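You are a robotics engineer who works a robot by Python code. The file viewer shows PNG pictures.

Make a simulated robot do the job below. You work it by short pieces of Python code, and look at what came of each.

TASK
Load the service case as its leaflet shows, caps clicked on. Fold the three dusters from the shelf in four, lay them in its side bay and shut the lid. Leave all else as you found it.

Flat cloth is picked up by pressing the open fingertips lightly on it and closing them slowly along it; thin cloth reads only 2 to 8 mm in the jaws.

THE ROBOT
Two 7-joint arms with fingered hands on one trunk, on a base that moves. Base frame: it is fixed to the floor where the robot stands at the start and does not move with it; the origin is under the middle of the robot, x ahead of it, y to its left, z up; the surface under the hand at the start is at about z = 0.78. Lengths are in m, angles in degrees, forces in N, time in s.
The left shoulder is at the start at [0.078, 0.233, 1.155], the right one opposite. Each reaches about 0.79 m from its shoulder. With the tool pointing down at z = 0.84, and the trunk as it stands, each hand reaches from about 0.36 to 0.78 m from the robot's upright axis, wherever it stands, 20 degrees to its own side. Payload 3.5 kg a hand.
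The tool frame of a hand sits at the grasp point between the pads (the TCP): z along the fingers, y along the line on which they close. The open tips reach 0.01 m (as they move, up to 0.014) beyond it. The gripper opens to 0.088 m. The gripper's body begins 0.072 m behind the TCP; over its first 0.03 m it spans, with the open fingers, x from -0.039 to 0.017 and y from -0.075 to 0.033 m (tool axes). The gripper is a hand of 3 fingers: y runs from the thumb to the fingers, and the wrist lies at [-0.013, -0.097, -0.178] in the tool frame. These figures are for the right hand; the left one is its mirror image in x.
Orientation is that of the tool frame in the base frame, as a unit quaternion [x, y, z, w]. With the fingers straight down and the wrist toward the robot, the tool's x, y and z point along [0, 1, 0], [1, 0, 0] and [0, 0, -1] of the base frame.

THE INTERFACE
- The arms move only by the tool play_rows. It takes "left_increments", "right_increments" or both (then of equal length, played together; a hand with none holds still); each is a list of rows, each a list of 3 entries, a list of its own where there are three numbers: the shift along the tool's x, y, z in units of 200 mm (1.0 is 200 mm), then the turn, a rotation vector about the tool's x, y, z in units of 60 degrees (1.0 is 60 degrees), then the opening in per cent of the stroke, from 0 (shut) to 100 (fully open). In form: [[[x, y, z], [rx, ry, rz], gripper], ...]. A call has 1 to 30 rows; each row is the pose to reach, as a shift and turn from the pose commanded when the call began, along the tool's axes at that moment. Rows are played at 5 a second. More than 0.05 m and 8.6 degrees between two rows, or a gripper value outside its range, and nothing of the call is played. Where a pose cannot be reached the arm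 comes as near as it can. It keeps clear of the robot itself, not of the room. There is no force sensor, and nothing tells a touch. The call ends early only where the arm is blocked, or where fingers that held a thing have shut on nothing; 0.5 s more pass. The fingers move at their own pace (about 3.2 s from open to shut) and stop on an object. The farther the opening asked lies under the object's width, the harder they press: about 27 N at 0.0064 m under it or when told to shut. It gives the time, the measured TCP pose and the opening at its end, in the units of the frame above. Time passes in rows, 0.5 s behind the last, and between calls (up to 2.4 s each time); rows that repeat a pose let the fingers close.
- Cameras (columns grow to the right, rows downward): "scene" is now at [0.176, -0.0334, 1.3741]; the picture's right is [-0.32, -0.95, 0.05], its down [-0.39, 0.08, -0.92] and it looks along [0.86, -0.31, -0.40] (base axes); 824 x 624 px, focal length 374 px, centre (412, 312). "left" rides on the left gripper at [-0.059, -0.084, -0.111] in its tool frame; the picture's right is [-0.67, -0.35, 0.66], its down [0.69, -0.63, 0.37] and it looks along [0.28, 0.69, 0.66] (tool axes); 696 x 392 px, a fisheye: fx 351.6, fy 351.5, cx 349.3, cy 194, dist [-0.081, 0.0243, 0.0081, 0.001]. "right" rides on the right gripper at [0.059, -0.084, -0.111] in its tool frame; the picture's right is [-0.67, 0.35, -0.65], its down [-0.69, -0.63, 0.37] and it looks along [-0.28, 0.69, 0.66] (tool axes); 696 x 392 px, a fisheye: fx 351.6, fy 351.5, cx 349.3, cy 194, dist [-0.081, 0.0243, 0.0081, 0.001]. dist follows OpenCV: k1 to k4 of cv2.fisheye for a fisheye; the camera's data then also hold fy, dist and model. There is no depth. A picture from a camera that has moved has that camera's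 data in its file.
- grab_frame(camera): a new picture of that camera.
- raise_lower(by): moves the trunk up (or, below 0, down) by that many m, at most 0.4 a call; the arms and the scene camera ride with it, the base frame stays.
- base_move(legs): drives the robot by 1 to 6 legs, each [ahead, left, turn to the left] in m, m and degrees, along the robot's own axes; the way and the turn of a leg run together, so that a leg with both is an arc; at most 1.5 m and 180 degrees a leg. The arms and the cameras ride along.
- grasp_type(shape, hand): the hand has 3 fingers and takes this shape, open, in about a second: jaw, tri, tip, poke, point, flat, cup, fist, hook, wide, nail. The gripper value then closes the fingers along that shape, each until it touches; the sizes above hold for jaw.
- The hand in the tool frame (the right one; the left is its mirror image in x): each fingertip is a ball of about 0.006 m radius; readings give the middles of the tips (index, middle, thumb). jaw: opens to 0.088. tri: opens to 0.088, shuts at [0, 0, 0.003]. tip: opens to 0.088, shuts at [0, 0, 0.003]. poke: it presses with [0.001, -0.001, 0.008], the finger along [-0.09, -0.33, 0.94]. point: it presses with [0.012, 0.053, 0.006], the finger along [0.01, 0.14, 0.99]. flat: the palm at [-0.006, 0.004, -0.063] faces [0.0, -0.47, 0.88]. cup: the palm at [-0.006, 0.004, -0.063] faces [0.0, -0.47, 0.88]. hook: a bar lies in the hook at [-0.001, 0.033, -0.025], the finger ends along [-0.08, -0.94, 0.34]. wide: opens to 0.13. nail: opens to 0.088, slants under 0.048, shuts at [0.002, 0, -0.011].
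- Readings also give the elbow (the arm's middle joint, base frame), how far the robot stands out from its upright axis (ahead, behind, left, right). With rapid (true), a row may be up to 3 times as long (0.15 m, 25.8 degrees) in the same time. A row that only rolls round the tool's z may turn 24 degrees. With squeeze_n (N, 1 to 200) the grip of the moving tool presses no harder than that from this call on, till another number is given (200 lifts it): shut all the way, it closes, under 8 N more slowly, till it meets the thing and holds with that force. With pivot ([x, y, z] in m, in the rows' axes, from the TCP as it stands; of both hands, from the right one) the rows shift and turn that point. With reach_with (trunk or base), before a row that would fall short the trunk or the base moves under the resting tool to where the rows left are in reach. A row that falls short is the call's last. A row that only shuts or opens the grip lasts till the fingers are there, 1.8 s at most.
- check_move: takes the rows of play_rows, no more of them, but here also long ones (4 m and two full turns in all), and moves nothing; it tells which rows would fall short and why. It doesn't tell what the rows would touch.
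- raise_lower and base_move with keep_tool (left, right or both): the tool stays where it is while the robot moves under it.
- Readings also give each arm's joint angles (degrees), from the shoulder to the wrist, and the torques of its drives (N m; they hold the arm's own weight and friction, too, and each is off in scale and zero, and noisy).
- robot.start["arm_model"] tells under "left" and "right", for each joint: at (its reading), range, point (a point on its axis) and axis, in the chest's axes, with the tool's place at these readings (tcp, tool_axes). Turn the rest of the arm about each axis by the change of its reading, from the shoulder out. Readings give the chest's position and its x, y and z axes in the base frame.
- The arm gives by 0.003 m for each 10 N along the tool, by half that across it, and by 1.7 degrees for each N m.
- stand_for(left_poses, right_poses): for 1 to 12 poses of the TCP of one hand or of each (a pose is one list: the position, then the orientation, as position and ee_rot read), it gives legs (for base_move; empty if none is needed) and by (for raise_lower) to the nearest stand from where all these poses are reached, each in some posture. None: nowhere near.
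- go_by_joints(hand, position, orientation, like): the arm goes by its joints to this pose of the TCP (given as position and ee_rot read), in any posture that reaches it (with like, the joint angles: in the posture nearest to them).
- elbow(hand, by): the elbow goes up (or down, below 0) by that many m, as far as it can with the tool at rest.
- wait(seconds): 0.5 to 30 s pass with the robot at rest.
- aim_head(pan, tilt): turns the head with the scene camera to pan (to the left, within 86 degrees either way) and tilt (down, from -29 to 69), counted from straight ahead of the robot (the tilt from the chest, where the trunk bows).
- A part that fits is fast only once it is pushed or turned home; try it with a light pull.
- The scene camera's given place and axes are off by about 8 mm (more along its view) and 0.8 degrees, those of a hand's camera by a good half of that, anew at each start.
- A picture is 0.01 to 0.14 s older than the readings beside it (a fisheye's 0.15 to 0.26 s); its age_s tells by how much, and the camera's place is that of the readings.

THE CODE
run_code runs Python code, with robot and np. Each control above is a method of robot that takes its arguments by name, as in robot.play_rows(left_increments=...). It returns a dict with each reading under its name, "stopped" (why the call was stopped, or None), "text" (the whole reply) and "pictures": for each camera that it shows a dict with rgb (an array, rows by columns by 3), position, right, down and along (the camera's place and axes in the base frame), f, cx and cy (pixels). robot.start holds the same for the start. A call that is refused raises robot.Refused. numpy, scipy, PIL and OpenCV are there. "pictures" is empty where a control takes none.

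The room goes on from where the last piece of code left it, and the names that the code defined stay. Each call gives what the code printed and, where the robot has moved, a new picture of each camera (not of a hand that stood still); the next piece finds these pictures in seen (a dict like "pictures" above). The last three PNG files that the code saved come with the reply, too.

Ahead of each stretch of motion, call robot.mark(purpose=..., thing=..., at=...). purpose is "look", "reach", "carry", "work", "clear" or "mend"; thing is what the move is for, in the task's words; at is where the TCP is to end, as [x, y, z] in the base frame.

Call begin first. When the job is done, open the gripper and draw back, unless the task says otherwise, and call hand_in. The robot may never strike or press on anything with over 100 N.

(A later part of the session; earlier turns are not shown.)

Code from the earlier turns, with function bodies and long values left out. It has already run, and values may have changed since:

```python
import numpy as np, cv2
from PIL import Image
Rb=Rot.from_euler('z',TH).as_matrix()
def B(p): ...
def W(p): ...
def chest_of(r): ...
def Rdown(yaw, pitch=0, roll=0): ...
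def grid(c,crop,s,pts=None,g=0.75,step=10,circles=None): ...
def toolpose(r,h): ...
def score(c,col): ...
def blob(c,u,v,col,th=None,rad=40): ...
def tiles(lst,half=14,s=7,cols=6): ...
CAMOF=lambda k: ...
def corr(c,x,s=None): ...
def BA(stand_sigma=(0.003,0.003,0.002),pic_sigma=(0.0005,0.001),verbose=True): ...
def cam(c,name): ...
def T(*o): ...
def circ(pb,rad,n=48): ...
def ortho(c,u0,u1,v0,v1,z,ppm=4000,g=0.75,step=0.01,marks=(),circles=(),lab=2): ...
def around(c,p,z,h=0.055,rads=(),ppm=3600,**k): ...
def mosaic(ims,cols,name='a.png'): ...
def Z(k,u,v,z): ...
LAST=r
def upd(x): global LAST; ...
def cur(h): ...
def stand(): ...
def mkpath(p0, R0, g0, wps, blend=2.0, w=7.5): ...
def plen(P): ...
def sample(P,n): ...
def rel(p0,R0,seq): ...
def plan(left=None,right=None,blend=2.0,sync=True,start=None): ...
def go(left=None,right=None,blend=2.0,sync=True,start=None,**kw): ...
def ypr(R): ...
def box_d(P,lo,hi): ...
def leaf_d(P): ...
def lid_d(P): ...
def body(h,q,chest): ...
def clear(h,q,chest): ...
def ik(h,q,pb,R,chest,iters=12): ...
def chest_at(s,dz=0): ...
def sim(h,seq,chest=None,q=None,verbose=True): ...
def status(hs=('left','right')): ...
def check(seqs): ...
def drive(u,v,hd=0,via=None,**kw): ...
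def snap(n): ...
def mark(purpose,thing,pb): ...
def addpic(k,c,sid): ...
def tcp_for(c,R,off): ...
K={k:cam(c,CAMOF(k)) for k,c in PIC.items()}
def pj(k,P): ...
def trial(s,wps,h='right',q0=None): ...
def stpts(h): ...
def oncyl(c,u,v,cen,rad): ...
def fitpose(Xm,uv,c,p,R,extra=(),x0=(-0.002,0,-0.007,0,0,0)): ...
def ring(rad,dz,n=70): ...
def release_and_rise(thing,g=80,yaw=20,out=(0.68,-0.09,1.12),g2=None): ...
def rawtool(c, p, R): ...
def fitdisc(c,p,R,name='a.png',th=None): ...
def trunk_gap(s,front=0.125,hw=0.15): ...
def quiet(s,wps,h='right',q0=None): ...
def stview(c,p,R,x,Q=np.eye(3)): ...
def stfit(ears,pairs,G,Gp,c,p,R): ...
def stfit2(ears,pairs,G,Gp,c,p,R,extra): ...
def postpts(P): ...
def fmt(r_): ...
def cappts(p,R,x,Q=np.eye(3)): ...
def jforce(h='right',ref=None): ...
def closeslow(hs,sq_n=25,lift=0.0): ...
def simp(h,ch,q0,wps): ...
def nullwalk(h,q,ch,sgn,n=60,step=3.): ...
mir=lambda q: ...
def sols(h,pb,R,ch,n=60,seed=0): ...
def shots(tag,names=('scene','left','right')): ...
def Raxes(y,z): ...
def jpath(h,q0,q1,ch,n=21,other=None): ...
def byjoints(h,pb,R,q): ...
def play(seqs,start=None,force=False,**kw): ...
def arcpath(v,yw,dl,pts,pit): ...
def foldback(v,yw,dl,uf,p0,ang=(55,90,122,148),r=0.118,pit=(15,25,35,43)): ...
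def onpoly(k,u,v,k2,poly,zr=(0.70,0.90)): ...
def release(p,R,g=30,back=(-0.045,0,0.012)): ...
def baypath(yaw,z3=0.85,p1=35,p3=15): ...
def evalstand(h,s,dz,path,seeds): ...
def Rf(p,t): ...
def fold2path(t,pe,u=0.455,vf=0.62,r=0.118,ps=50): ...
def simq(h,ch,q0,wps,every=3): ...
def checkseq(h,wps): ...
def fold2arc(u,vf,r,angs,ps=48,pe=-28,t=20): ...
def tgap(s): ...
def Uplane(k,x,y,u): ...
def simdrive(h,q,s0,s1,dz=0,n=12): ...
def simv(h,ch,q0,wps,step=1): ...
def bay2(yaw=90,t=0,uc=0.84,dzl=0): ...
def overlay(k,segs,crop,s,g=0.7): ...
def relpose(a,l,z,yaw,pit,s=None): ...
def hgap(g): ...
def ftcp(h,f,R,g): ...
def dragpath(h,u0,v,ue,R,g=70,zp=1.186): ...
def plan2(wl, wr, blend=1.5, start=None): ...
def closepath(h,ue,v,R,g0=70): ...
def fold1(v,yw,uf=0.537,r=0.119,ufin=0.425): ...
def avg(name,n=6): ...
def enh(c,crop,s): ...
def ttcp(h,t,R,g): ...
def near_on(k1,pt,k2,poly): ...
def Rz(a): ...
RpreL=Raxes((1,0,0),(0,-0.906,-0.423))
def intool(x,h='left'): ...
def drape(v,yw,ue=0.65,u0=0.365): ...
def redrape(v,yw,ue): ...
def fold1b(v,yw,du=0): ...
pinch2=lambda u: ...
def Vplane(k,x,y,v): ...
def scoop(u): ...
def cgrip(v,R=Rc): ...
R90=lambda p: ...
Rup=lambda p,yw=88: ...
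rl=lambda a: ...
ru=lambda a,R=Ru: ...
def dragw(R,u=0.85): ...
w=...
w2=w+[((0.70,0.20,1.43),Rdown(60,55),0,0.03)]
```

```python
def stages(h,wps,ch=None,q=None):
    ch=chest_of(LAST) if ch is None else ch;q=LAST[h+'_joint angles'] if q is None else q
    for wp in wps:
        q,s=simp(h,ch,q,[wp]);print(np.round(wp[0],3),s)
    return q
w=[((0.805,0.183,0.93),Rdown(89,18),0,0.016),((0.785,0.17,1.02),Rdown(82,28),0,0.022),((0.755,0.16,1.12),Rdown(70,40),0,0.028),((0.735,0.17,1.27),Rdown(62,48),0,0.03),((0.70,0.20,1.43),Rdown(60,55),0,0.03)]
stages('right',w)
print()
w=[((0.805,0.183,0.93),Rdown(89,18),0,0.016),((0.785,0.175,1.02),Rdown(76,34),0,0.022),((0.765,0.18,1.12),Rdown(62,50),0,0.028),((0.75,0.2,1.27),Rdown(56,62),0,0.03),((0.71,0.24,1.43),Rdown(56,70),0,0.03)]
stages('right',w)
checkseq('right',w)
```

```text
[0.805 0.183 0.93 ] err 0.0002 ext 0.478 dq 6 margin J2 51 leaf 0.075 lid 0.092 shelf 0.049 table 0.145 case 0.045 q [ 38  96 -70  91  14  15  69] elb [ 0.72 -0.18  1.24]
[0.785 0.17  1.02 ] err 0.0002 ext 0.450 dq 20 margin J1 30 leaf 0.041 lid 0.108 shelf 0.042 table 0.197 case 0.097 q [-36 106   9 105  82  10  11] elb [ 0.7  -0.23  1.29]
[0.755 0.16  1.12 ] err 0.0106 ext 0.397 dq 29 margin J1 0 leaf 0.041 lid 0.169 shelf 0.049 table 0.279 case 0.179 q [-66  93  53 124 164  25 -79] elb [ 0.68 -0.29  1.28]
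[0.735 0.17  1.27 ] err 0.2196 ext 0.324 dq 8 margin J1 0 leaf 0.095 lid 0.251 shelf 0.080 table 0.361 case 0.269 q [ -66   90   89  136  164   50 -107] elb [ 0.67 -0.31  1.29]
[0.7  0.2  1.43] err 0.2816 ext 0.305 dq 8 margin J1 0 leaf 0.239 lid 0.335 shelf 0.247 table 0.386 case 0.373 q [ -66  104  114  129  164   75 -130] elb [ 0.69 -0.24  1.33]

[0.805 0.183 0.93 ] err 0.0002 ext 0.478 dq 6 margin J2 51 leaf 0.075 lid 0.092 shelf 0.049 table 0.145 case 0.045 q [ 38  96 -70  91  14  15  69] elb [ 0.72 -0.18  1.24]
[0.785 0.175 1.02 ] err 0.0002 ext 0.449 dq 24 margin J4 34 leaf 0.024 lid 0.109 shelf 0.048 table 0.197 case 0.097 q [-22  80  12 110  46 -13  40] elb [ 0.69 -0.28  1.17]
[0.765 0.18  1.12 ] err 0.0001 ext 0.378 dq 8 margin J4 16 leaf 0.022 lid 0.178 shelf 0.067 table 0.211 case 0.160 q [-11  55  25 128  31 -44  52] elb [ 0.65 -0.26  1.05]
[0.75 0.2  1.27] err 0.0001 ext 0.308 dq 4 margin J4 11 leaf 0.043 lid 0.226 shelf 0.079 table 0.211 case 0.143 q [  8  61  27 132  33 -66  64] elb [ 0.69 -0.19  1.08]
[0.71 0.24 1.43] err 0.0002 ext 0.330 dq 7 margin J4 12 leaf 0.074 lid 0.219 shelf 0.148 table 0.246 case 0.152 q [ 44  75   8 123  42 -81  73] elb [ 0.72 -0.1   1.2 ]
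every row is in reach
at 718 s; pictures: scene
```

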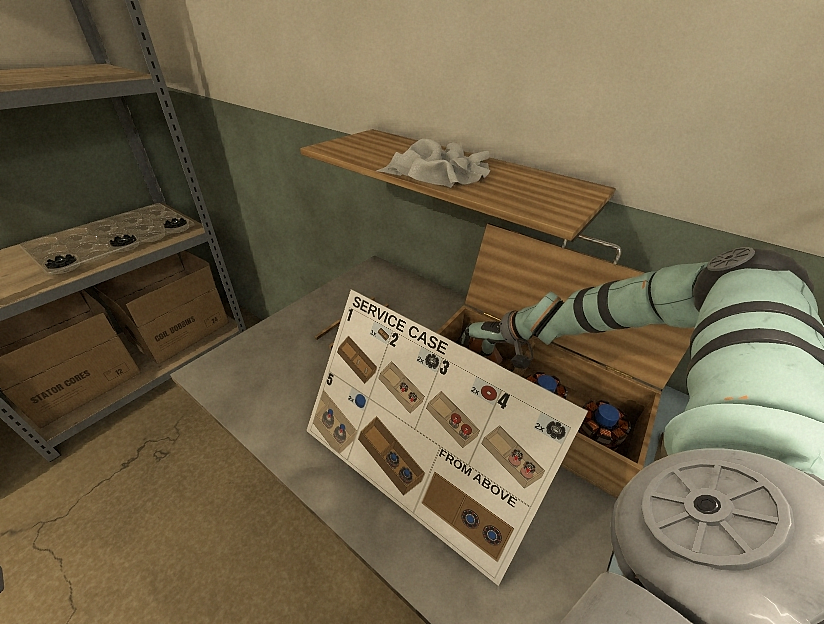

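```python
for w in ([((0.805,0.185,0.92),Rdown(90,22),0,0.016),((0.80,0.19,0.97),Rdown(88,38),0,0.018),((0.785,0.2,1.06),Rdown(82,52),0,0.024),((0.76,0.22,1.2),Rdown(74,62),0,0.03),((0.73,0.26,1.43),Rdown(68,70),0,0.03)],
          [((0.805,0.185,0.92),Rdown(86,22),0,0.016),((0.80,0.19,0.97),Rdown(80,36),0,0.018),((0.785,0.2,1.06),Rdown(76,46),0,0.024),((0.76,0.22,1.2),Rdown(72,56),0,0.03),((0.73,0.26,1.43),Rdown(68,66),0,0.03)]):
    stages('right',w);print()
```

```text
[0.805 0.185 0.92 ] err 0.0001 ext 0.478 dq 10 margin J2 54 leaf 0.084 lid 0.091 shelf 0.068 table 0.144 case 0.044 q [ 26  93 -58  88  20  18  58] elb [ 0.72 -0.18  1.22]
[0.8  0.19 0.97] err 0.0000 ext 0.460 dq 11 margin J4 51 leaf 0.069 lid 0.097 shelf 0.070 table 0.182 case 0.082 q [ -1  89 -25  93  40  23  31] elb [ 0.71 -0.23  1.2 ]
[0.785 0.2   1.06 ] err 0.0001 ext 0.444 dq 9 margin J4 39 leaf 0.033 lid 0.110 shelf 0.059 table 0.205 case 0.105 q [-17  76   8 105  55  10  15] elb [ 0.69 -0.27  1.15]
[0.76 0.22 1.2 ] err 0.0001 ext 0.400 dq 10 margin J4 24 leaf 0.033 lid 0.160 shelf 0.047 table 0.205 case 0.129 q [  1  54  28 120  52 -32  25] elb [ 0.66 -0.22  1.04]
[0.73 0.26 1.43] err 0.0002 ext 0.368 dq 6 margin J4 22 leaf 0.049 lid 0.220 shelf 0.079 table 0.206 case 0.127 q [ 42  68  16 114  50 -62  51] elb [ 0.72 -0.09  1.17]

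[0.805 0.185 0.92 ] err 0.0002 ext 0.478 dq 13 margin J4 53 leaf 0.077 lid 0.092 shelf 0.069 table 0.144 case 0.044 q [ 19  92 -49  91  22  11  59] elb [ 0.72 -0.19  1.21]
[0.8  0.19 0.97] err 0.0001 ext 0.450 dq 15 margin J4 45 leaf 0.051 lid 0.109 shelf 0.073 table 0.182 case 0.082 q [-11  80  -6  99  31   2  44] elb [ 0.7  -0.25  1.15]
[0.785 0.2   1.06 ] err 0.0002 ext 0.423 dq 5 margin J4 34 leaf 0.026 lid 0.136 shelf 0.059 table 0.210 case 0.111 q [-16  71  13 110  32 -10  46] elb [ 0.68 -0.27  1.13]
[0.76 0.22 1.2 ] err 0.0001 ext 0.380 dq 4 margin J4 23 leaf 0.030 lid 0.184 shelf 0.051 table 0.278 case 0.178 q [ -7  71  25 121  36 -30  56] elb [ 0.69 -0.25  1.13]
[0.73 0.26 1.43] err 0.0002 ext 0.376 dq 7 margin J4 23 leaf 0.103 lid 0.237 shelf 0.085 table 0.289 case 0.207 q [ 34  98   4 112  46 -46  76] elb [ 0.72 -0.18  1.28]
at 718 s; pictures: none, as the robot has not moved
```

```python
w=[((0.805,0.185,0.92),Rdown(90,22),0,0.016),((0.803,0.19,0.97),Rdown(86,37),0,0.018),((0.795,0.2,1.05),Rdown(81,48),0,0.022)]
mark('mend','orange duster',(0.73,0.26,1.43))
go(right=w)
status(('right',))
shots('p4',('scene','right'))
stages('right',[((0.77,0.22,1.2),Rdown(74,58),0,0.03),((0.73,0.26,1.43),Rdown(68,68),0,0.03)])
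```

```text
t 720.3 stand [ 0.1842 -0.1004 71.7   ] travel [-0.291, 0.163] out [0.56, 0.26, 0.45, 0.61]
right [0.7946 0.1991 1.0496] ypr [81.  48.   0.1] gap 0.0042 elbow [ 0.6922 -0.2684  1.154 ] q [-17.1, 77.6, 7.8, 104.0, 48.9, 6.3, 24.0]
   tips [[0.0043, 0.0089, 0.0044], [-0.0086, 0.0084, 0.0027], [0.0021, -0.0043, -0.0001]] {'leaf': 0.04, 'lid': 0.152, 'shelf': 0.055, 'table': 0.256, 'case': 0.156}
[0.77 0.22 1.2 ] err 0.0002 ext 0.404 dq 6 margin J4 26 leaf 0.040 lid 0.155 shelf 0.039 table 0.252 case 0.161 q [ -3  64  26 118  49 -29  35] elb [ 0.68 -0.24  1.09]
[0.73 0.26 1.43] err 0.0001 ext 0.372 dq 7 margin J4 25 leaf 0.085 lid 0.221 shelf 0.073 table 0.253 case 0.170 q [ 39  79  12 113  50 -57  60] elb [ 0.73 -0.13  1.21]
at 721 s; pictures: scene, right
```

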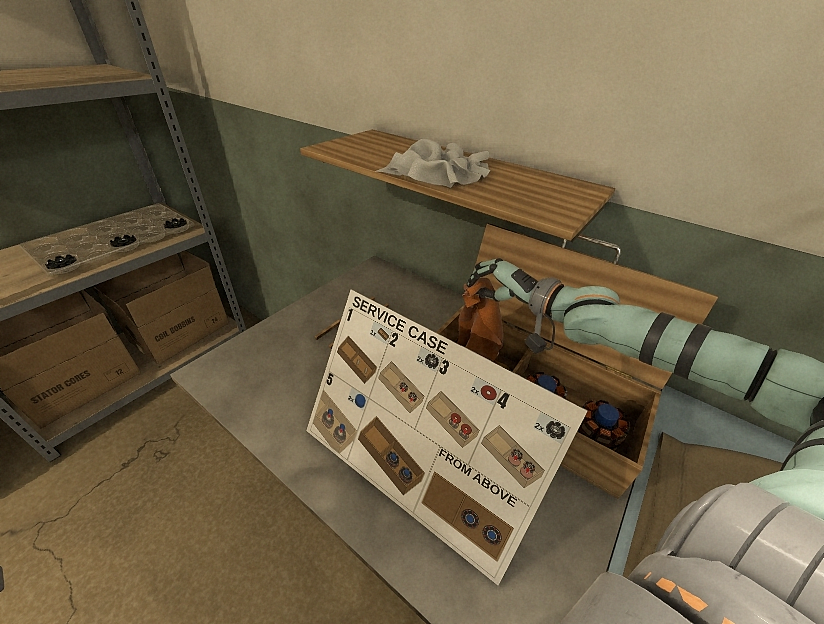

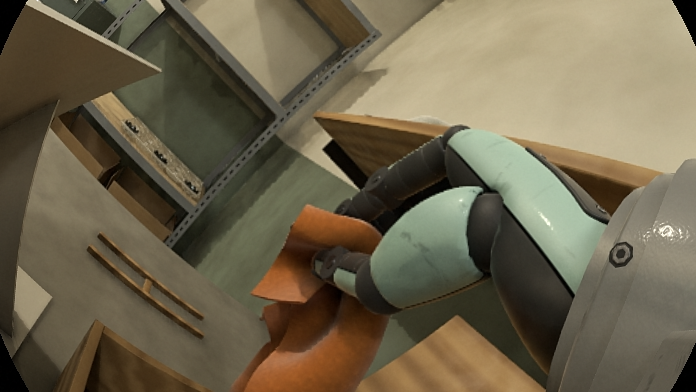

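```python
w=[((0.775,0.21,1.13),Rdown(77,53),0,0.024),((0.755,0.225,1.24),Rdown(72,58),0,0.03),((0.70,0.27,1.45),Rdown(68,66),0,0.03)]
stages('right',w)
go(right=w)
status(('right',))
shots('p5',('scene','right'))
```

```text
[0.775 0.21  1.13 ] err 0.0002 ext 0.404 dq 6 margin J4 30 leaf 0.039 lid 0.155 shelf 0.043 table 0.261 case 0.161 q [-12  67  21 114  51 -16  28] elb [ 0.68 -0.26  1.11]
[0.755 0.225 1.24 ] err 0.0002 ext 0.365 dq 6 margin J4 23 leaf 0.071 lid 0.207 shelf 0.049 table 0.255 case 0.172 q [  2  66  27 121  49 -40  44] elb [ 0.69 -0.22  1.1 ]
[0.7  0.27 1.45] err 0.0002 ext 0.370 dq 8 margin J4 22 leaf 0.094 lid 0.222 shelf 0.109 table 0.263 case 0.174 q [ 51  82   1 114  54 -64  66] elb [ 0.72 -0.11  1.24]
t 727.1 stand [ 0.1842 -0.1004 71.7   ] travel [-0.291, 0.163] out [0.56, 0.26, 0.45, 0.59]
right [0.6987 0.27   1.4502] ypr [68.2 65.9  0. ] gap 0.0035 elbow [ 0.7243 -0.1138  1.24  ] q [50.7, 82.9, 2.2, 114.1, 54.5, -64.5, 66.1]
   tips [[0.0043, 0.0089, 0.0044], [-0.0112, 0.0065, 0.0032], [0.0007, -0.004, 0.0004]] {'leaf': 0.143, 'lid': 0.247, 'shelf': 0.177, 'table': 0.38, 'case': 0.3}
at 728 s; pictures: scene, right
```

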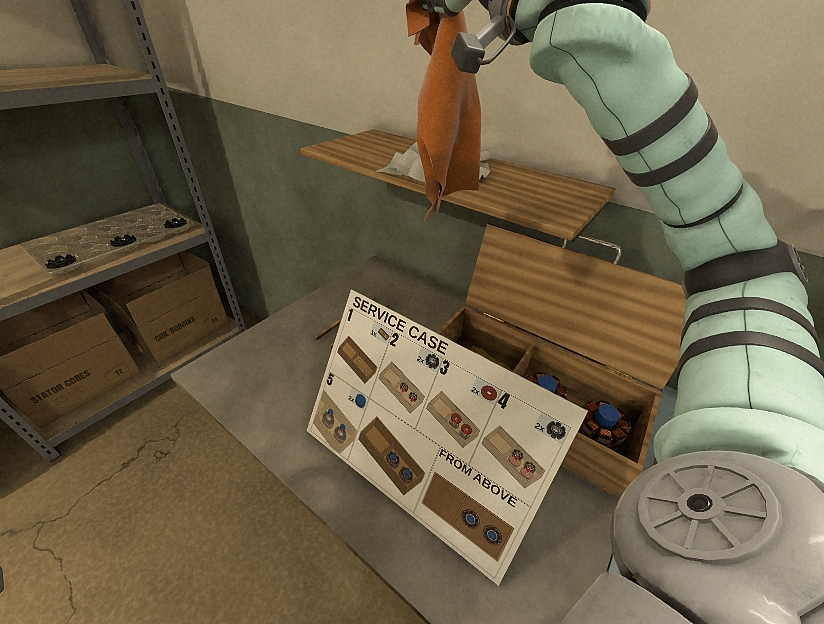

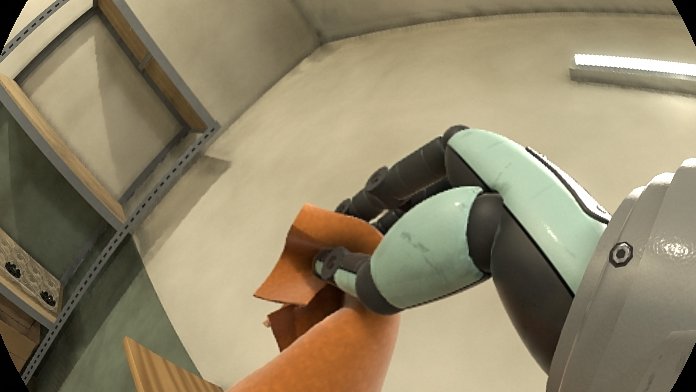

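```python
s0=stand()
print(tgap(s0))
for route in ([(-0.08,0.625,0)],[(0.06,0.1,55),(-0.08,0.625,0)]):
    a=s0
    for b in route:
        for h in ('left','right'): print(h,simdrive(h,LAST[h+'_joint angles'],np.array(a,float),np.array(b,float)))
        a=b
    print()
print(Uplane('Cp5',425,223,0.70))
Image.fromarray(grid(K['Cp5'],(380,0,520,240),4,g=0.65)).save('a.png')
```

```text
0.038426723138058505
left ({'leaf': 0.42, 'lid': 0.777, 'shelf': 0.466, 'table': 0.291, 'case': 0.587, 'cloth-leaf': 0.38, 'trunk': 0.038}, array([0.438, 0.827, 1.033]))
right ({'leaf': 0.143, 'lid': 0.247, 'shelf': 0.177, 'table': 0.38, 'case': 0.3, 'cloth-leaf': 0.287, 'trunk': 0.038}, array([0.429, 0.253, 1.453]))

left ({'leaf': 0.42, 'lid': 0.777, 'shelf': 0.671, 'table': 0.36, 'case': 0.587, 'cloth-leaf': 0.38, 'trunk': 0.038}, array([0.192, 0.64 , 1.033]))
right ({'leaf': 0.141, 'lid': 0.247, 'shelf': 0.177, 'table': 0.38, 'case': 0.3, 'cloth-leaf': 0.287, 'trunk': 0.038}, array([0.657, 0.304, 1.453]))
left ({'leaf': 0.442, 'lid': 0.79, 'shelf': 0.466, 'table': 0.291, 'case': 0.628, 'cloth-leaf': 0.427, 'trunk': 0.153}, array([0.438, 0.827, 1.033]))
right ({'leaf': 0.15, 'lid': 0.388, 'shelf': 0.257, 'table': 0.387, 'case': 0.335, 'cloth-leaf': 0.287, 'trunk': 0.153}, array([0.429, 0.253, 1.453]))

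[0.7    0.2576 1.1947]
at 728 s; pictures: a.png
```

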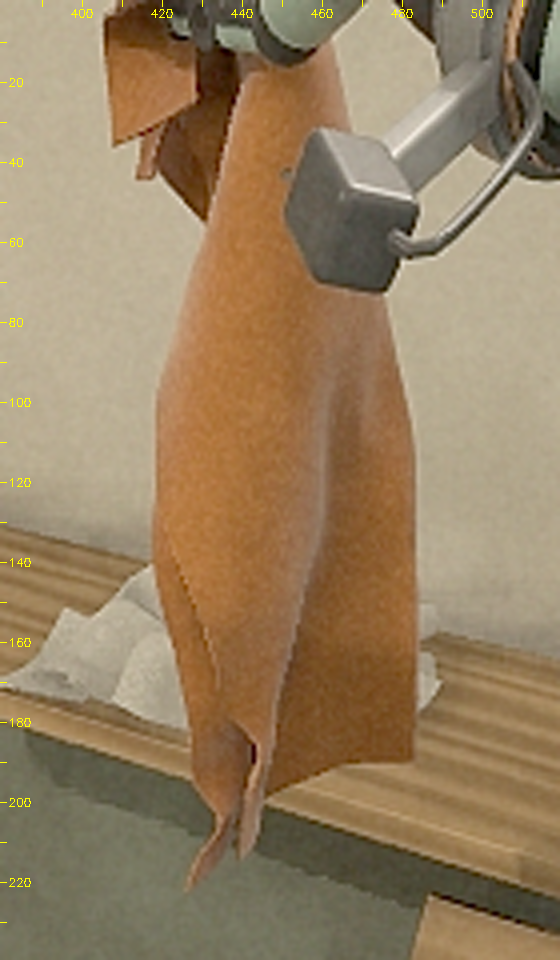

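```python
mark('mend','orange duster',(0.43,0.25,1.45))
x=drive(-0.08,0.625,0)
print(x['stopped'])
upd(robot.aim_head(pan=0,tilt=30))
status()
shots('p6')
```

```text
None
t 734.4 stand [-0.0943  0.6268  1.2   ] travel [-0.291, 0.163] out [0.56, 0.26, 0.45, 0.59]
left [0.4247 0.8399 1.03  ] ypr [-3.6 35.   0. ] gap 0.0317 elbow [0.0458 1.0083 0.97  ] q [20.1, 30.7, -14.2, 126.1, 24.7, -76.1, 54.2]
   tips [[-0.0051, 0.0221, 0.0032], [0.0087, 0.0211, 0.0028], [0.0003, -0.0227, 0.0024]] {'leaf': 0.505, 'lid': 0.809, 'shelf': 0.485, 'table': 0.298, 'case': 0.678}
right [0.4323 0.2659 1.45  ] ypr [-2.1 65.9  0.1] gap 0.0035 elbow [0.0802 0.1117 1.24  ] q [50.7, 82.8, 2.2, 114.1, 54.4, -64.4, 66.0]
   tips [[0.0043, 0.0089, 0.0044], [-0.0112, 0.0065, 0.0032], [-0.0005, -0.0038, 0.0009]] {'leaf': 0.492, 'lid': 0.729, 'shelf': 0.55, 'table': 0.503, 'case': 0.674}
at 735 s; pictures: scene, right, left
```

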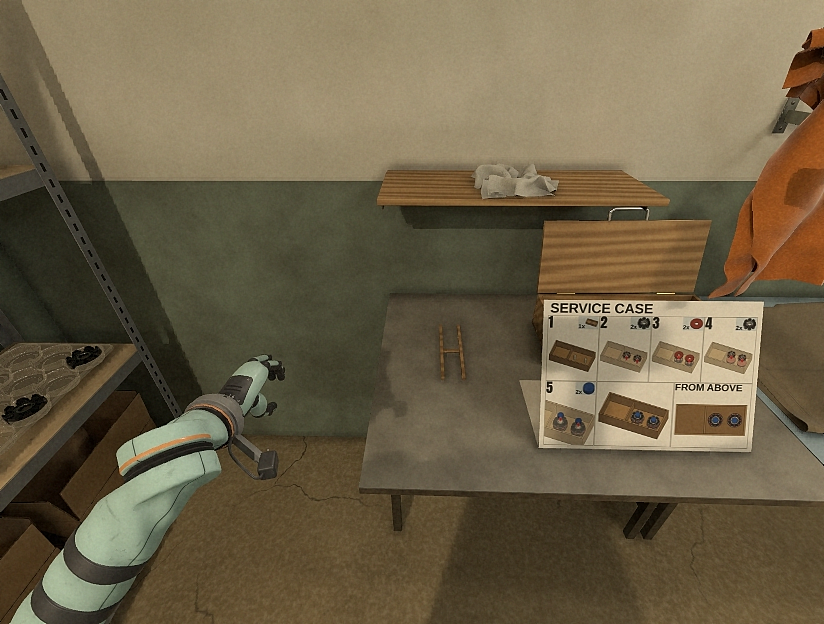

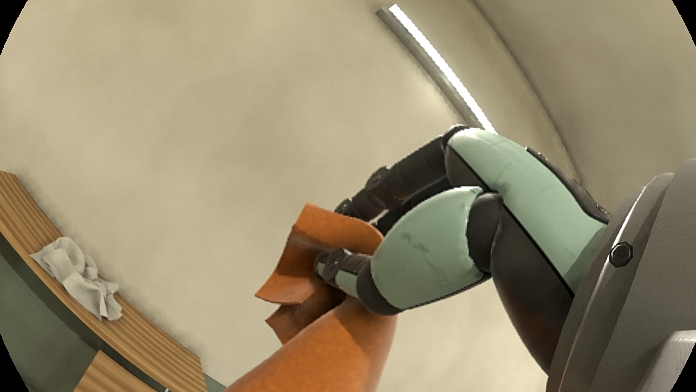

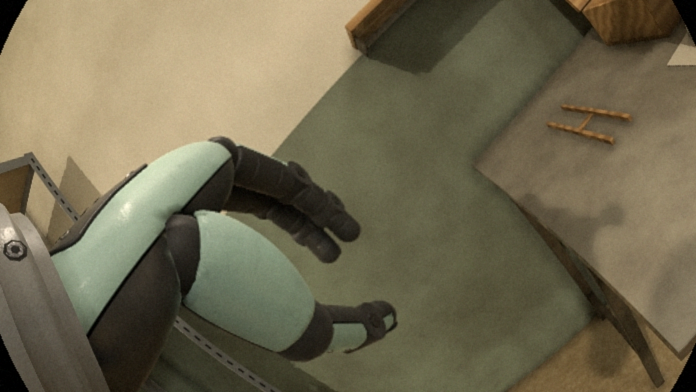

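```python
Image.fromarray(grid(K['Cp6'],(690,20,824,310),3,g=0.65)).save('a.png')
def ray(k,x,y):
    o=B(np.array(K[k]['position']));a=Z(k,x,y,0.5)
    d=a-o;d/=np.linalg.norm(d)
    return o,d
def tri_tool(obs):
    A=np.zeros((3,3));b=np.zeros(3);L=[]
    for k,x,y,(p,R) in obs:
        o,d=ray(k,x,y);M=(Rb.T@R).T;o=M@(o-p);d=M@d;P=np.eye(3)-np.outer(d,d);A+=P;b+=P@o;L.append((o,P))
    X=np.linalg.solve(A,b);return X,[round(float(np.linalg.norm(P@(X-o))),4) for o,P in L]
P5=(np.array([0.6987,0.27,1.4502]),Rdown(68.2,65.9));P6=cur('right')
for a,b in [((426,222),(709,297)),((440,214),(735,295))]:
    X,e=tri_tool([('Cp5',*a,P5),('Cp6',*b,P6)]);print(np.round((Rb.T@P6[1])@X,3),e)
ch=chest_at(stand(),-0.08)
qr=stages('right',[((0.46,0.42,1.33),Rdown(10,52),0,0.03),((0.48,0.53,1.27),Rdown(20,45),0,0.03)],ch)
RgL=Rz(-20)@Raxes((1,0,0),(0,-.985,-.174))
ql=stages('left',[((0.46,0.78,1.0),Rdown(-40,40),50,0.03),((0.47,0.70,1.03),RpreL,50,0.03)],ch)
```

```text
Traceback (most recent call last):
  File "code337", line 4, in ray
    o=B(np.array(K[k]['position']));a=Z(k,x,y,0.5)
                                      ~^^^^^^^^^^^
  File "code16", line 2, in Z
    def Z(k,u,v,z): return B(onz(K[k] if isinstance(k,str) else k,u,v,z))
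                             ~~~^^^^^^^^^^^^^^^^^^^^^^^^^^^^^^^^^^^^^^^^
  File "code2", line 17, in onz
    o,d=ray(c,u,v); return o+d*(z-o[2])/d[2]
        ~~~^^^^^^^
  File "code337", line 4, in ray
    o=B(np.array(K[k]['position']));a=Z(k,x,y,0.5)
                 ~^^^
TypeError: unhashable type: 'dict'
at 735 s; pictures: a.png
```

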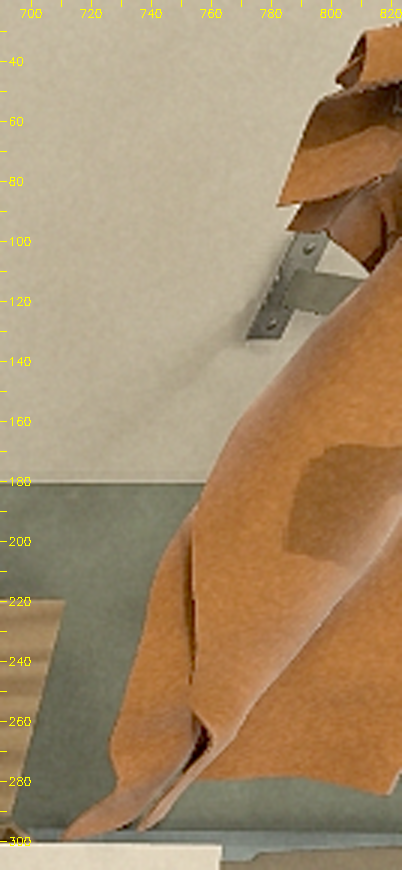

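```python
import linecache
exec(''.join(linecache.getlines('code2')[2:15]))
def rayB(k,x,y):
    o,d=ray(K[k],x,y);return B(o),Rb.T@d
def tri_tool(obs):
    A=np.zeros((3,3));b=np.zeros(3);L=[]
    for k,x,y,(p,R) in obs:
        o,d=rayB(k,x,y);M=(Rb.T@R).T;o=M@(o-p);d=M@d;P=np.eye(3)-np.outer(d,d);A+=P;b+=P@o;L.append((o,P))
    X=np.linalg.solve(A,b);return X,[round(float(np.linalg.norm(P@(X-o))),4) for o,P in L]
P5=(np.array([0.6987,0.27,1.4502]),Rdown(68.2,65.9));P6=cur('right')
for a,b in [((426,222),(711,299)),((440,214),(737,296)),((483,190),(819,284))]:
    X,e=tri_tool([('Cp5',*a,P5),('Cp6',*b,P6)]);print(np.round((Rb.T@P6[1])@X,3),e)
ch=chest_at(stand(),-0.08)
qr=stages('right',[((0.46,0.42,1.33),Rdown(10,52),0,0.03),((0.48,0.53,1.27),Rdown(20,45),0,0.03)],ch)
RgL=Rz(-20)@Raxes((1,0,0),(0,-.985,-.174))
ql=stages('left',[((0.46,0.78,1.0),Rdown(-40,40),50,0.03),((0.47,0.70,1.03),RpreL,50,0.03)],ch)
```

```text
[ 0.045 -0.05  -0.288] [0.0002, 0.0002]
[ 0.018 -0.056 -0.265] [0.0009, 0.0009]
[-0.013 -0.113 -0.228] [0.0023, 0.0023]
[0.46 0.42 1.33] err 0.0001 ext 0.373 dq 5 margin J4 29 leaf 0.390 lid 0.659 shelf 0.470 table 0.400 case 0.577 q [ 76  67 -22 113  65 -82  71] elb [0.17 0.18 1.18]
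[0.48 0.53 1.27] err 0.0001 ext 0.389 dq 3 margin J4 31 leaf 0.350 lid 0.638 shelf 0.425 table 0.362 case 0.526 q [ 80  53 -31 109  63 -81  70] elb [0.22 0.23 1.16]
[0.46 0.78 1.  ] err 0.0002 ext 0.388 dq 9 margin J4 18 leaf 0.474 lid 0.750 shelf 0.434 table 0.229 case 0.630 q [ 38  53 -27 109  68 -36  15] elb [0.1  1.08 1.  ]
[0.47 0.7  1.03] err 0.0002 ext 0.430 dq 7 margin J4 35 leaf 0.415 lid 0.690 shelf 0.386 table 0.249 case 0.571 q [ 47  41 -27  98  85 -52  76] elb [0.16 1.02 0.99]
at 735 s; pictures: none, as the robot has not moved
```

```python
mark('mend','orange duster',(0.46,0.58,1.29))
upd(robot.raise_lower(by=-0.08))
upd(robot.aim_head(pan=0,tilt=38))
wr=[((0.45,0.43,1.33),Rdown(4,58),0,0.026),((0.455,0.58,1.29),Rdown(8,54),0,0.022)]
wl=[((0.45,0.79,0.97),Rdown(-40,40),50,0.03),((0.49,0.69,1.0),RpreL,55,0.03)]
stages('right',wr);stages('left',wl)
go(left=wl,right=wr)
status()
shots('p7')
```

```text
[0.45 0.43 1.33] err 0.0002 ext 0.353 dq 7 margin J4 20 leaf 0.394 lid 0.673 shelf 0.481 table 0.388 case 0.555 q [ 81  69 -23 124  59 -94  86] elb [0.2  0.17 1.18]
[0.455 0.58  1.29 ] err 0.0001 ext 0.350 dq 3 margin J4 20 leaf 0.336 lid 0.662 shelf 0.463 table 0.358 case 0.490 q [  93   45  -39  118   54 -111   98] elb [0.27 0.29 1.18]
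[0.45 0.79 0.97] err 0.0001 ext 0.362 dq 10 margin J4 12 leaf 0.480 lid 0.758 shelf 0.454 table 0.228 case 0.637 q [ 28  39  -9 115  72 -51   5] elb [0.09 1.04 0.92]
[0.49 0.69 1.  ] err 0.0002 ext 0.428 dq 8 margin J4 29 leaf 0.393 lid 0.662 shelf 0.375 table 0.217 case 0.545 q [ 44  26 -11  98  79 -67  72] elb [0.17 0.97 0.92]
t 742.7 stand [-0.0943  0.6268  1.2   ] travel [-0.211, 0.243] out [0.64, 0.26, 0.4, 0.41]
left [0.4905 0.6907 1.0002] ypr [  0.3   0.  -65.1] gap 0.0466 elbow [0.1653 0.964  0.921 ] q [43.7, 25.4, -10.6, 99.8, 78.2, -67.8, 73.3]
   tips [[-0.0047, 0.0294, 0.0032], [0.0089, 0.0307, 0.0025], [0.0004, -0.03, 0.0019]] {'leaf': 0.395, 'lid': 0.666, 'shelf': 0.376, 'table': 0.22, 'case': 0.548}
right [0.4554 0.5793 1.2891] ypr [ 8.2 54.3 -0.2] gap 0.0033 elbow [0.2728 0.2899 1.174 ] q [93.0, 45.3, -37.8, 119.4, 54.7, -112.1, 98.5]
   tips [[0.0043, 0.0089, 0.0044], [-0.0112, 0.0065, 0.0032], [-0.0005, -0.0038, 0.0009]] {'leaf': 0.333, 'lid': 0.659, 'shelf': 0.467, 'table': 0.355, 'case': 0.487}
at 743 s; pictures: scene, right, left
```

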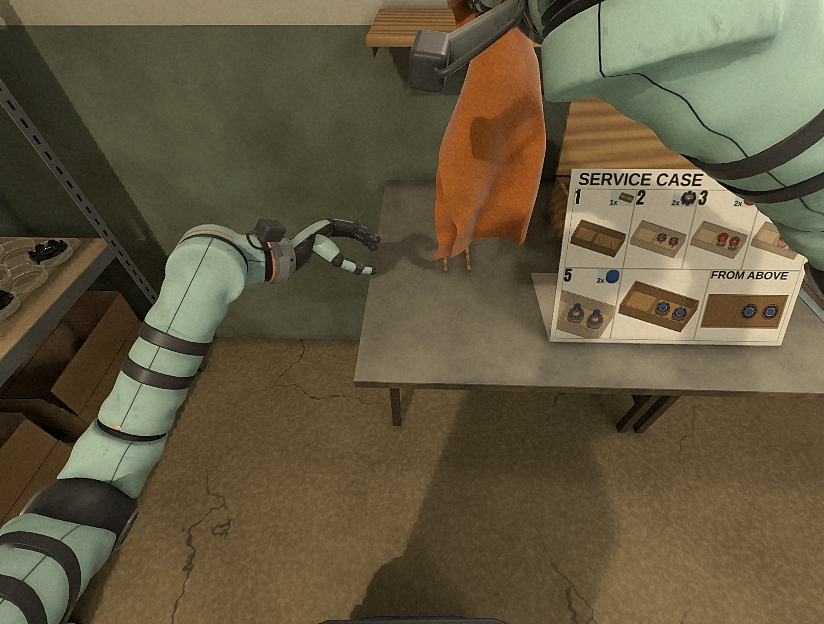

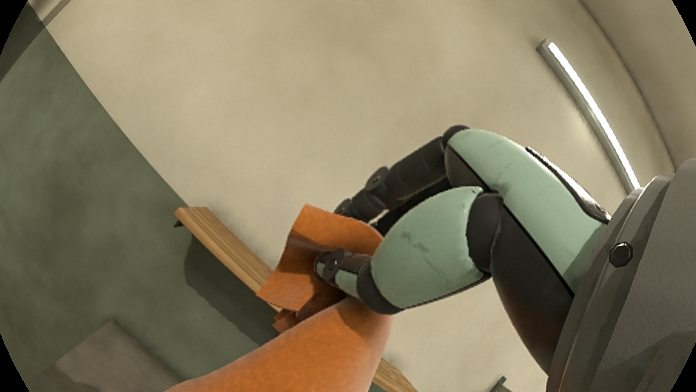

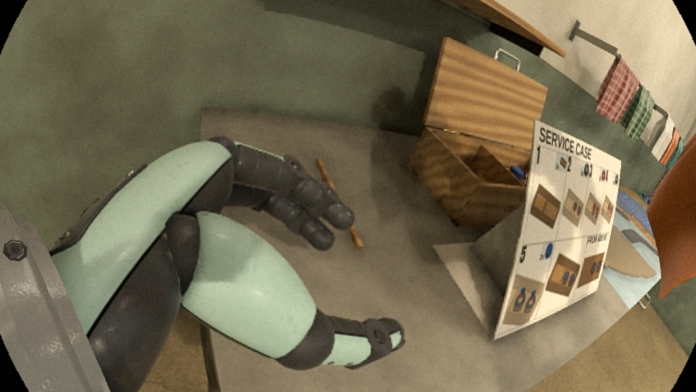

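```python
mosaic([grid(K['Cp7'],(410,150,550,280),6,g=0.6),grid(K['Lp7'],(616,120,696,320),4,g=0.5)],2,'a.png')
for pt in [(433,260),(446,258),(523,244),(436,200)]:
    print(pt,near_on('Cp7',pt,'Lp7',[(696,138),(660,185),(648,215),(662,262),(660,293),(696,283)]))
```

```text
(433, 260) (np.float64(0.0008), array([0.4047, 0.6079, 1.0636]), array([660., 293.]))
(446, 258) (np.float64(0.0), array([0.4073, 0.5931, 1.0634]), array([660.55 , 284.475]))
(523, 244) (np.float64(0.0001), array([0.4353, 0.4998, 1.0625]), array([653.25 , 232.625]))
(436, 200) (np.float64(0.0003), array([0.4334, 0.6061, 1.1216]), array([696., 138.]))
at 743 s; pictures: a.png
```

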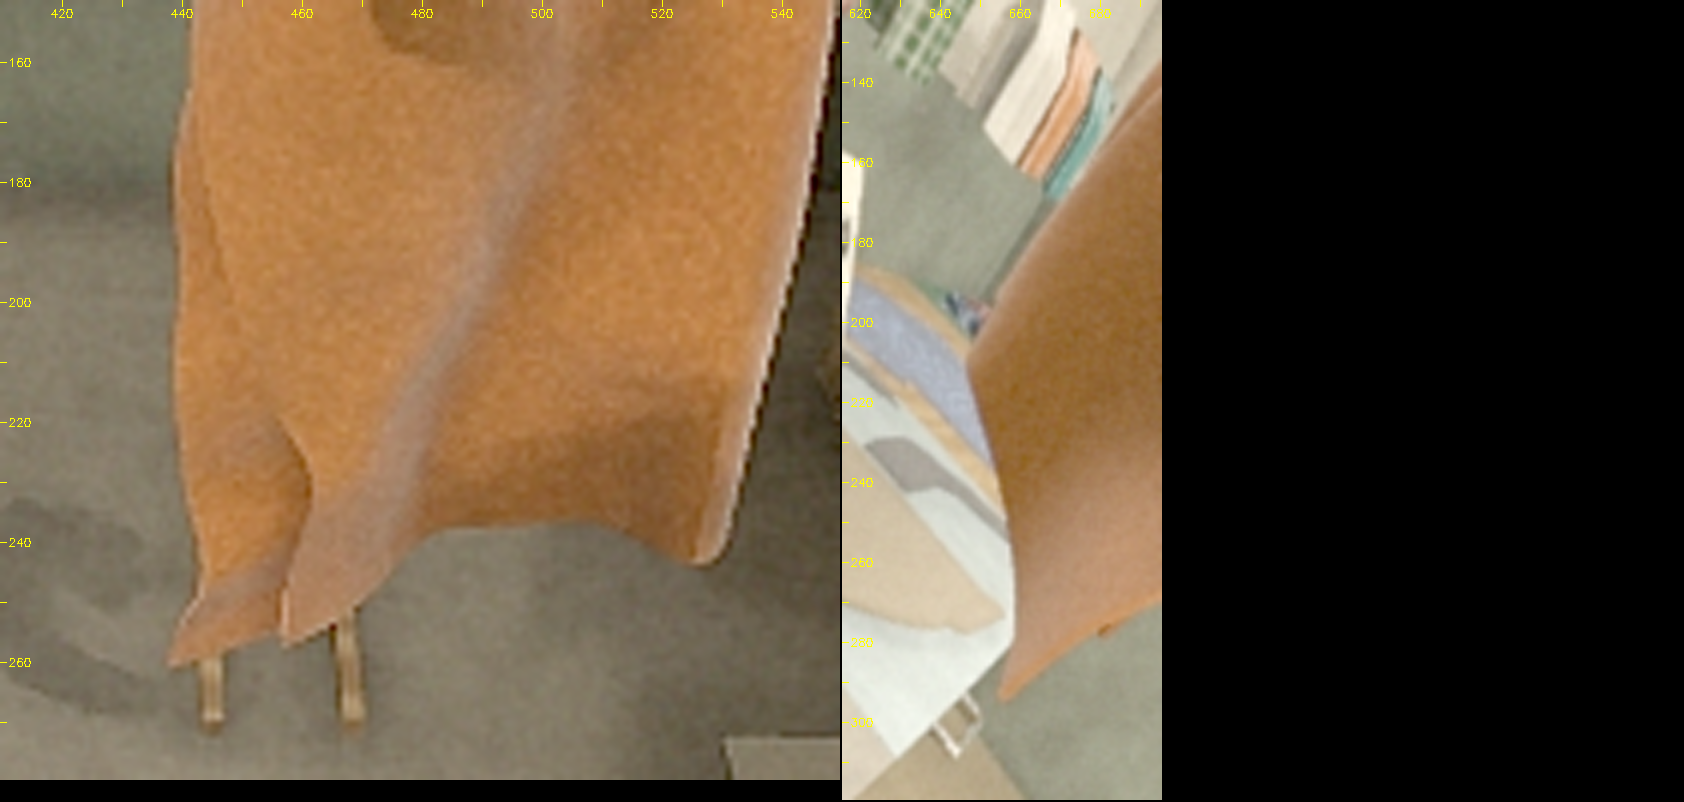

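```python
print('C',T(('Cp7',438,260),('Lp7',655,294)))
print('D',T(('Cp7',457,257),('Lp7',681,278)))
print('C edge',near_on('Cp7',(444,245),'Lp7',[(655,294),(659,275),(657,245),(647,212)]))
print('C edge',near_on('Cp7',(440,220),'Lp7',[(655,294),(659,275),(657,245),(647,212),(660,187),(696,136)]))
print('C edge2',near_on('Cp7',(455,255),'Lp7',[(655,294),(676,278),(696,269)]))
print(B(np.array(K['Lp7']['position'])),B(np.array(K['Cp7']['position'])))
```

```text
C (array([0.4065, 0.6022, 1.0609]), array([0.0002, 0.0002]))
D (array([0.4011, 0.5815, 1.0704]), array([0.0003, 0.0003]))
C edge (np.float64(0.0001), array([0.4193, 0.5954, 1.0727]), array([657.45, 251.75]))
C edge (np.float64(0.0001), array([0.4364, 0.6004, 1.0947]), array([660., 187.]))
C edge2 (np.float64(0.0), array([0.4021, 0.5838, 1.0721]), array([681.5  , 275.525]))
[0.4118 0.7623 1.1024] [0.0726 0.6259 1.3393]
at 743 s; pictures: none, as the robot has not moved
```

```python
RgC=Raxes((0.85,0,-0.52),(0,-1,-0.1))
tgt=np.array([0.424,0.590,1.080])
wl=[((0.45,0.672,1.05),Raxes((0.94,0,-0.33),(0,-1,-0.22)),46,0.022),((0.425,0.635,1.083),RgC,36,0.014)]
stages('left',wl+[(tgt,RgC,36,0.01)])
mark('mend','orange duster',tgt)
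go(left=wl)
shots('p8',('scene','left'))
status(('left',))
im=grid(K['Lp8'],(300,120,620,392),3,g=0.5,pts=pj('Lp8',W(np.array([tgt,[0.4065,0.6022,1.0609],[0.4011,0.5815,1.0704]]))))
Image.fromarray(im).save('a.png')
```

```text
[0.45  0.672 1.05 ] err 0.0001 ext 0.420 dq 9 margin J4 34 leaf 0.395 lid 0.667 shelf 0.378 table 0.223 case 0.549 q [ 45  26 -11 110  79 -78 109] elb [0.17 0.97 0.93]
[0.425 0.635 1.083] err 0.0001 ext 0.382 dq 6 margin J4 30 leaf 0.391 lid 0.690 shelf 0.403 table 0.256 case 0.560 q [ 49  25 -14 114  80 -84 134] elb [0.19 0.95 0.94]
[0.424 0.59  1.08 ] err 0.0002 ext 0.374 dq 1 margin J4 30 leaf 0.355 lid 0.665 shelf 0.419 table 0.253 case 0.527 q [ 52  19 -18 112  73 -84 136] elb [0.2  0.92 0.94]
t 746.0 stand [-0.0943  0.6268  1.2   ] travel [-0.211, 0.243] out [0.57, 0.26, 0.39, 0.41]
left [0.4245 0.6343 1.0826] ypr [  3.5 -31.1 -83. ] gap 0.0326 elbow [0.1893 0.9541 0.941 ] q [49.5, 25.0, -14.1, 115.2, 80.5, -84.7, 134.1]
   tips [[-0.005, 0.0217, 0.0029], [0.0086, 0.0227, 0.0026], [0.0003, -0.0225, 0.0015]] {'leaf': 0.393, 'lid': 0.695, 'shelf': 0.422, 'table': 0.277, 'case': 0.562}
at 746 s; pictures: scene, left, a.png
```

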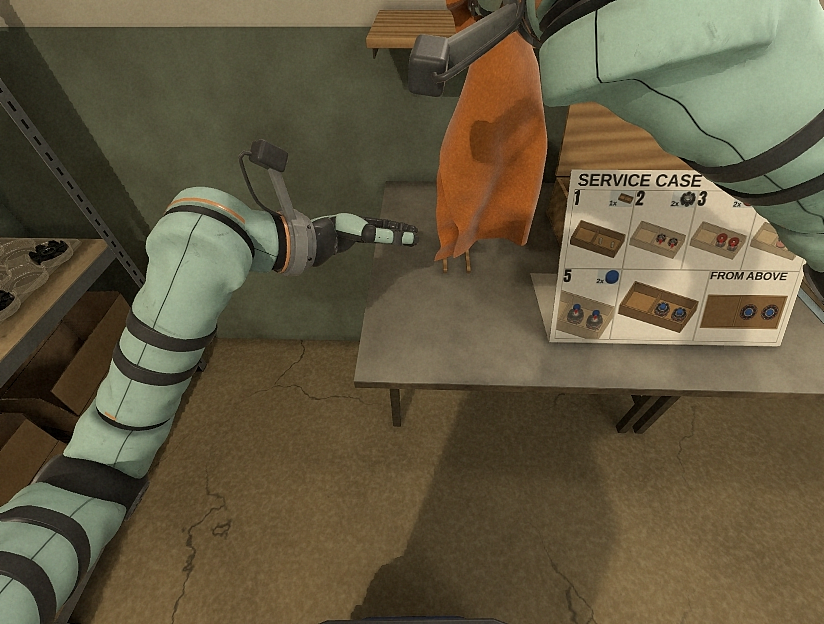

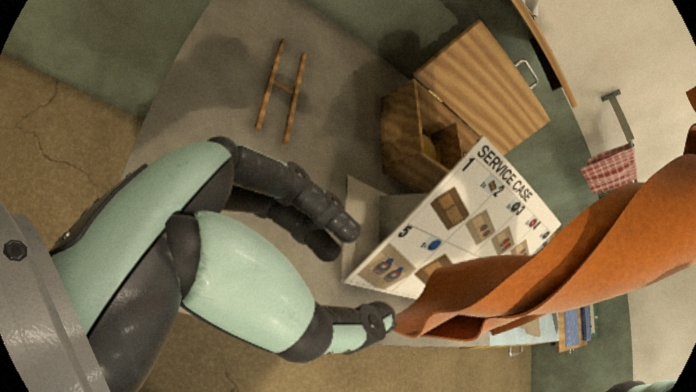

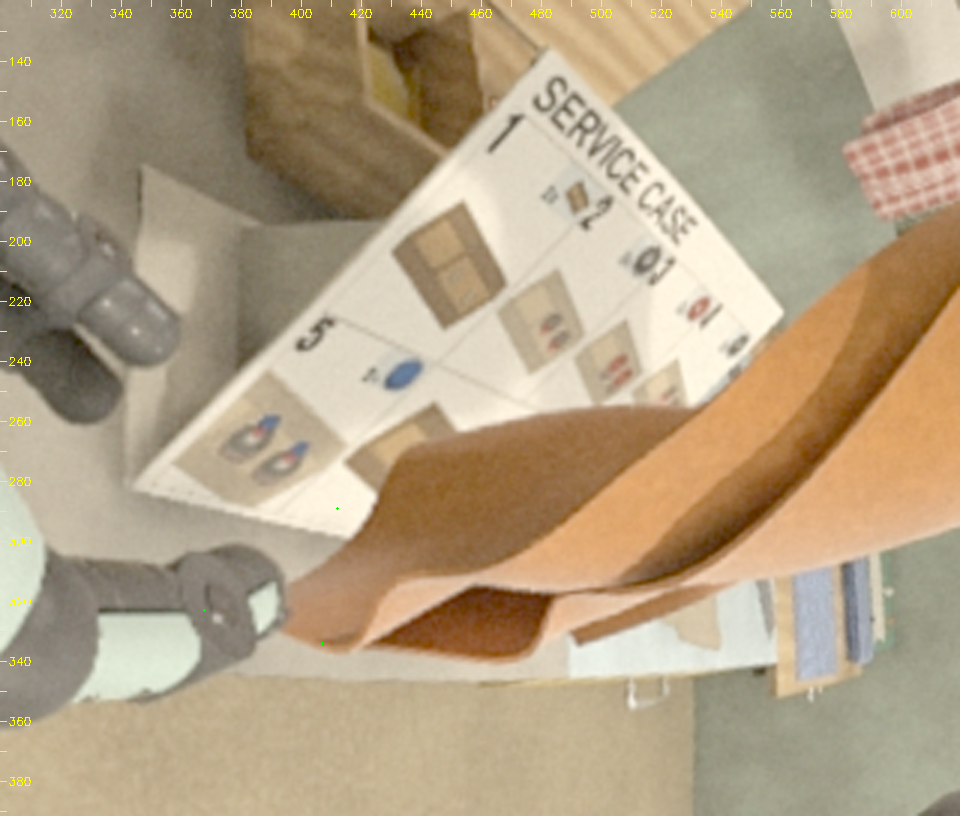

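```python
Image.fromarray(grid(K['Cp8'],(380,190,500,280),8,g=0.6)).save('a.png')
pa=[(418,335),(432,312),(455,311),(472,304),(500,277),(530,255),(570,218)]
pb=[(380,335),(395,330),(410,337),(418,335),(445,320),(462,315),(485,318),(520,314),(545,299),(580,260)]
for pt in [(439,260),(445,246),(442,230),(440,210)]:
    print(pt,near_on('Cp8',pt,'Lp8',pa),near_on('Cp8',pt,'Lp8',pb))
for q in [(432,312),(418,335),(472,304),(480,337),(432,270)]:
    print(q,[np.round(Vplane('Lp8',*q,v),3) for v in (0.60,0.58,0.56)])
```

```text
(439, 260) (np.float64(0.0082), array([0.3948, 0.5982, 1.0814]), array([418., 335.])) (np.float64(0.0003), array([0.3997, 0.6012, 1.0683]), array([380., 335.]))
(445, 246) (np.float64(0.0001), array([0.3991, 0.5958, 1.0881]), array([418., 335.])) (np.float64(0.0), array([0.3992, 0.5959, 1.088 ]), array([417.6, 335.1]))
(442, 230) (np.float64(0.0), array([0.4091, 0.5994, 1.1018]), array([437.75, 311.75])) (np.float64(0.0), array([0.4045, 0.5998, 1.1051]), array([443.65, 320.75]))
(440, 210) (np.float64(0.0), array([0.4121, 0.6026, 1.1244]), array([479.  , 297.25])) (np.float64(0.0), array([0.4029, 0.6032, 1.1304]), array([492. , 317.2]))
(432, 312) [array([0.409, 0.6  , 1.099]), array([0.412, 0.58 , 1.086]), array([0.415, 0.56 , 1.072])]
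(418, 335) [array([0.399, 0.6  , 1.091]), array([0.4  , 0.58 , 1.077]), array([0.402, 0.56 , 1.062])]
(472, 304) [array([0.41, 0.6 , 1.12]), array([0.413, 0.58 , 1.109]), array([0.416, 0.56 , 1.099])]
(480, 337) [array([0.396, 0.6  , 1.123]), array([0.396, 0.58 , 1.114]), array([0.397, 0.56 , 1.104])]
(432, 270) [array([0.429, 0.6  , 1.099]), array([0.435, 0.58 , 1.086]), array([0.441, 0.56 , 1.073])]
at 746 s; pictures: a.png
```

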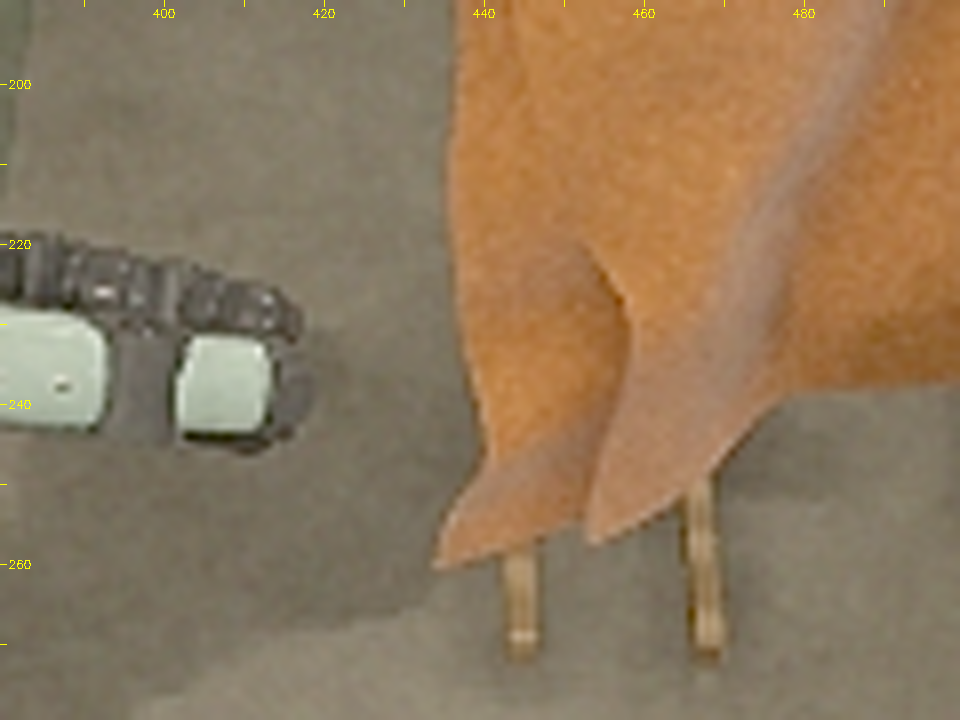

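```python
RgC=Raxes((0.94,0,-0.34),(0,-1,-0.1))
tgt=np.array([0.406,0.5925,1.089])
wl=[((0.408,0.622,1.091),RgC,38,0.010),(tgt,None,36,0.008),(None,None,0,0.01,7),(None,None,0,0.01,2)]
mark('mend','orange duster',tgt)
go(left=wl,blend=0.8)
shots('p9',('scene','left'))
status(('left',))
mosaic([grid(K['Cp9'],(380,190,500,280),6,g=0.6),grid(K['Lp9'],(300,200,520,380),3,g=0.5)],2,'a.png')
```

```text
t 750.4 stand [-0.0943  0.6268  1.2   ] travel [-0.211, 0.243] out [0.57, 0.26, 0.36, 0.41]
left [0.406  0.5927 1.0891] ypr [  1.7 -19.9 -84.2] gap 0.0026 elbow [0.1822 0.9223 0.922 ] q [47.7, 18.5, -17.9, 118.7, 67.2, -78.6, 127.0]
   tips [[-0.0058, 0.0051, 0.0032], [0.0096, 0.0045, 0.0012], [-0.0009, 0.0006, -0.001]] {'leaf': 0.371, 'lid': 0.686, 'shelf': 0.44, 'table': 0.256, 'case': 0.544}
at 751 s; pictures: scene, left, a.png
```

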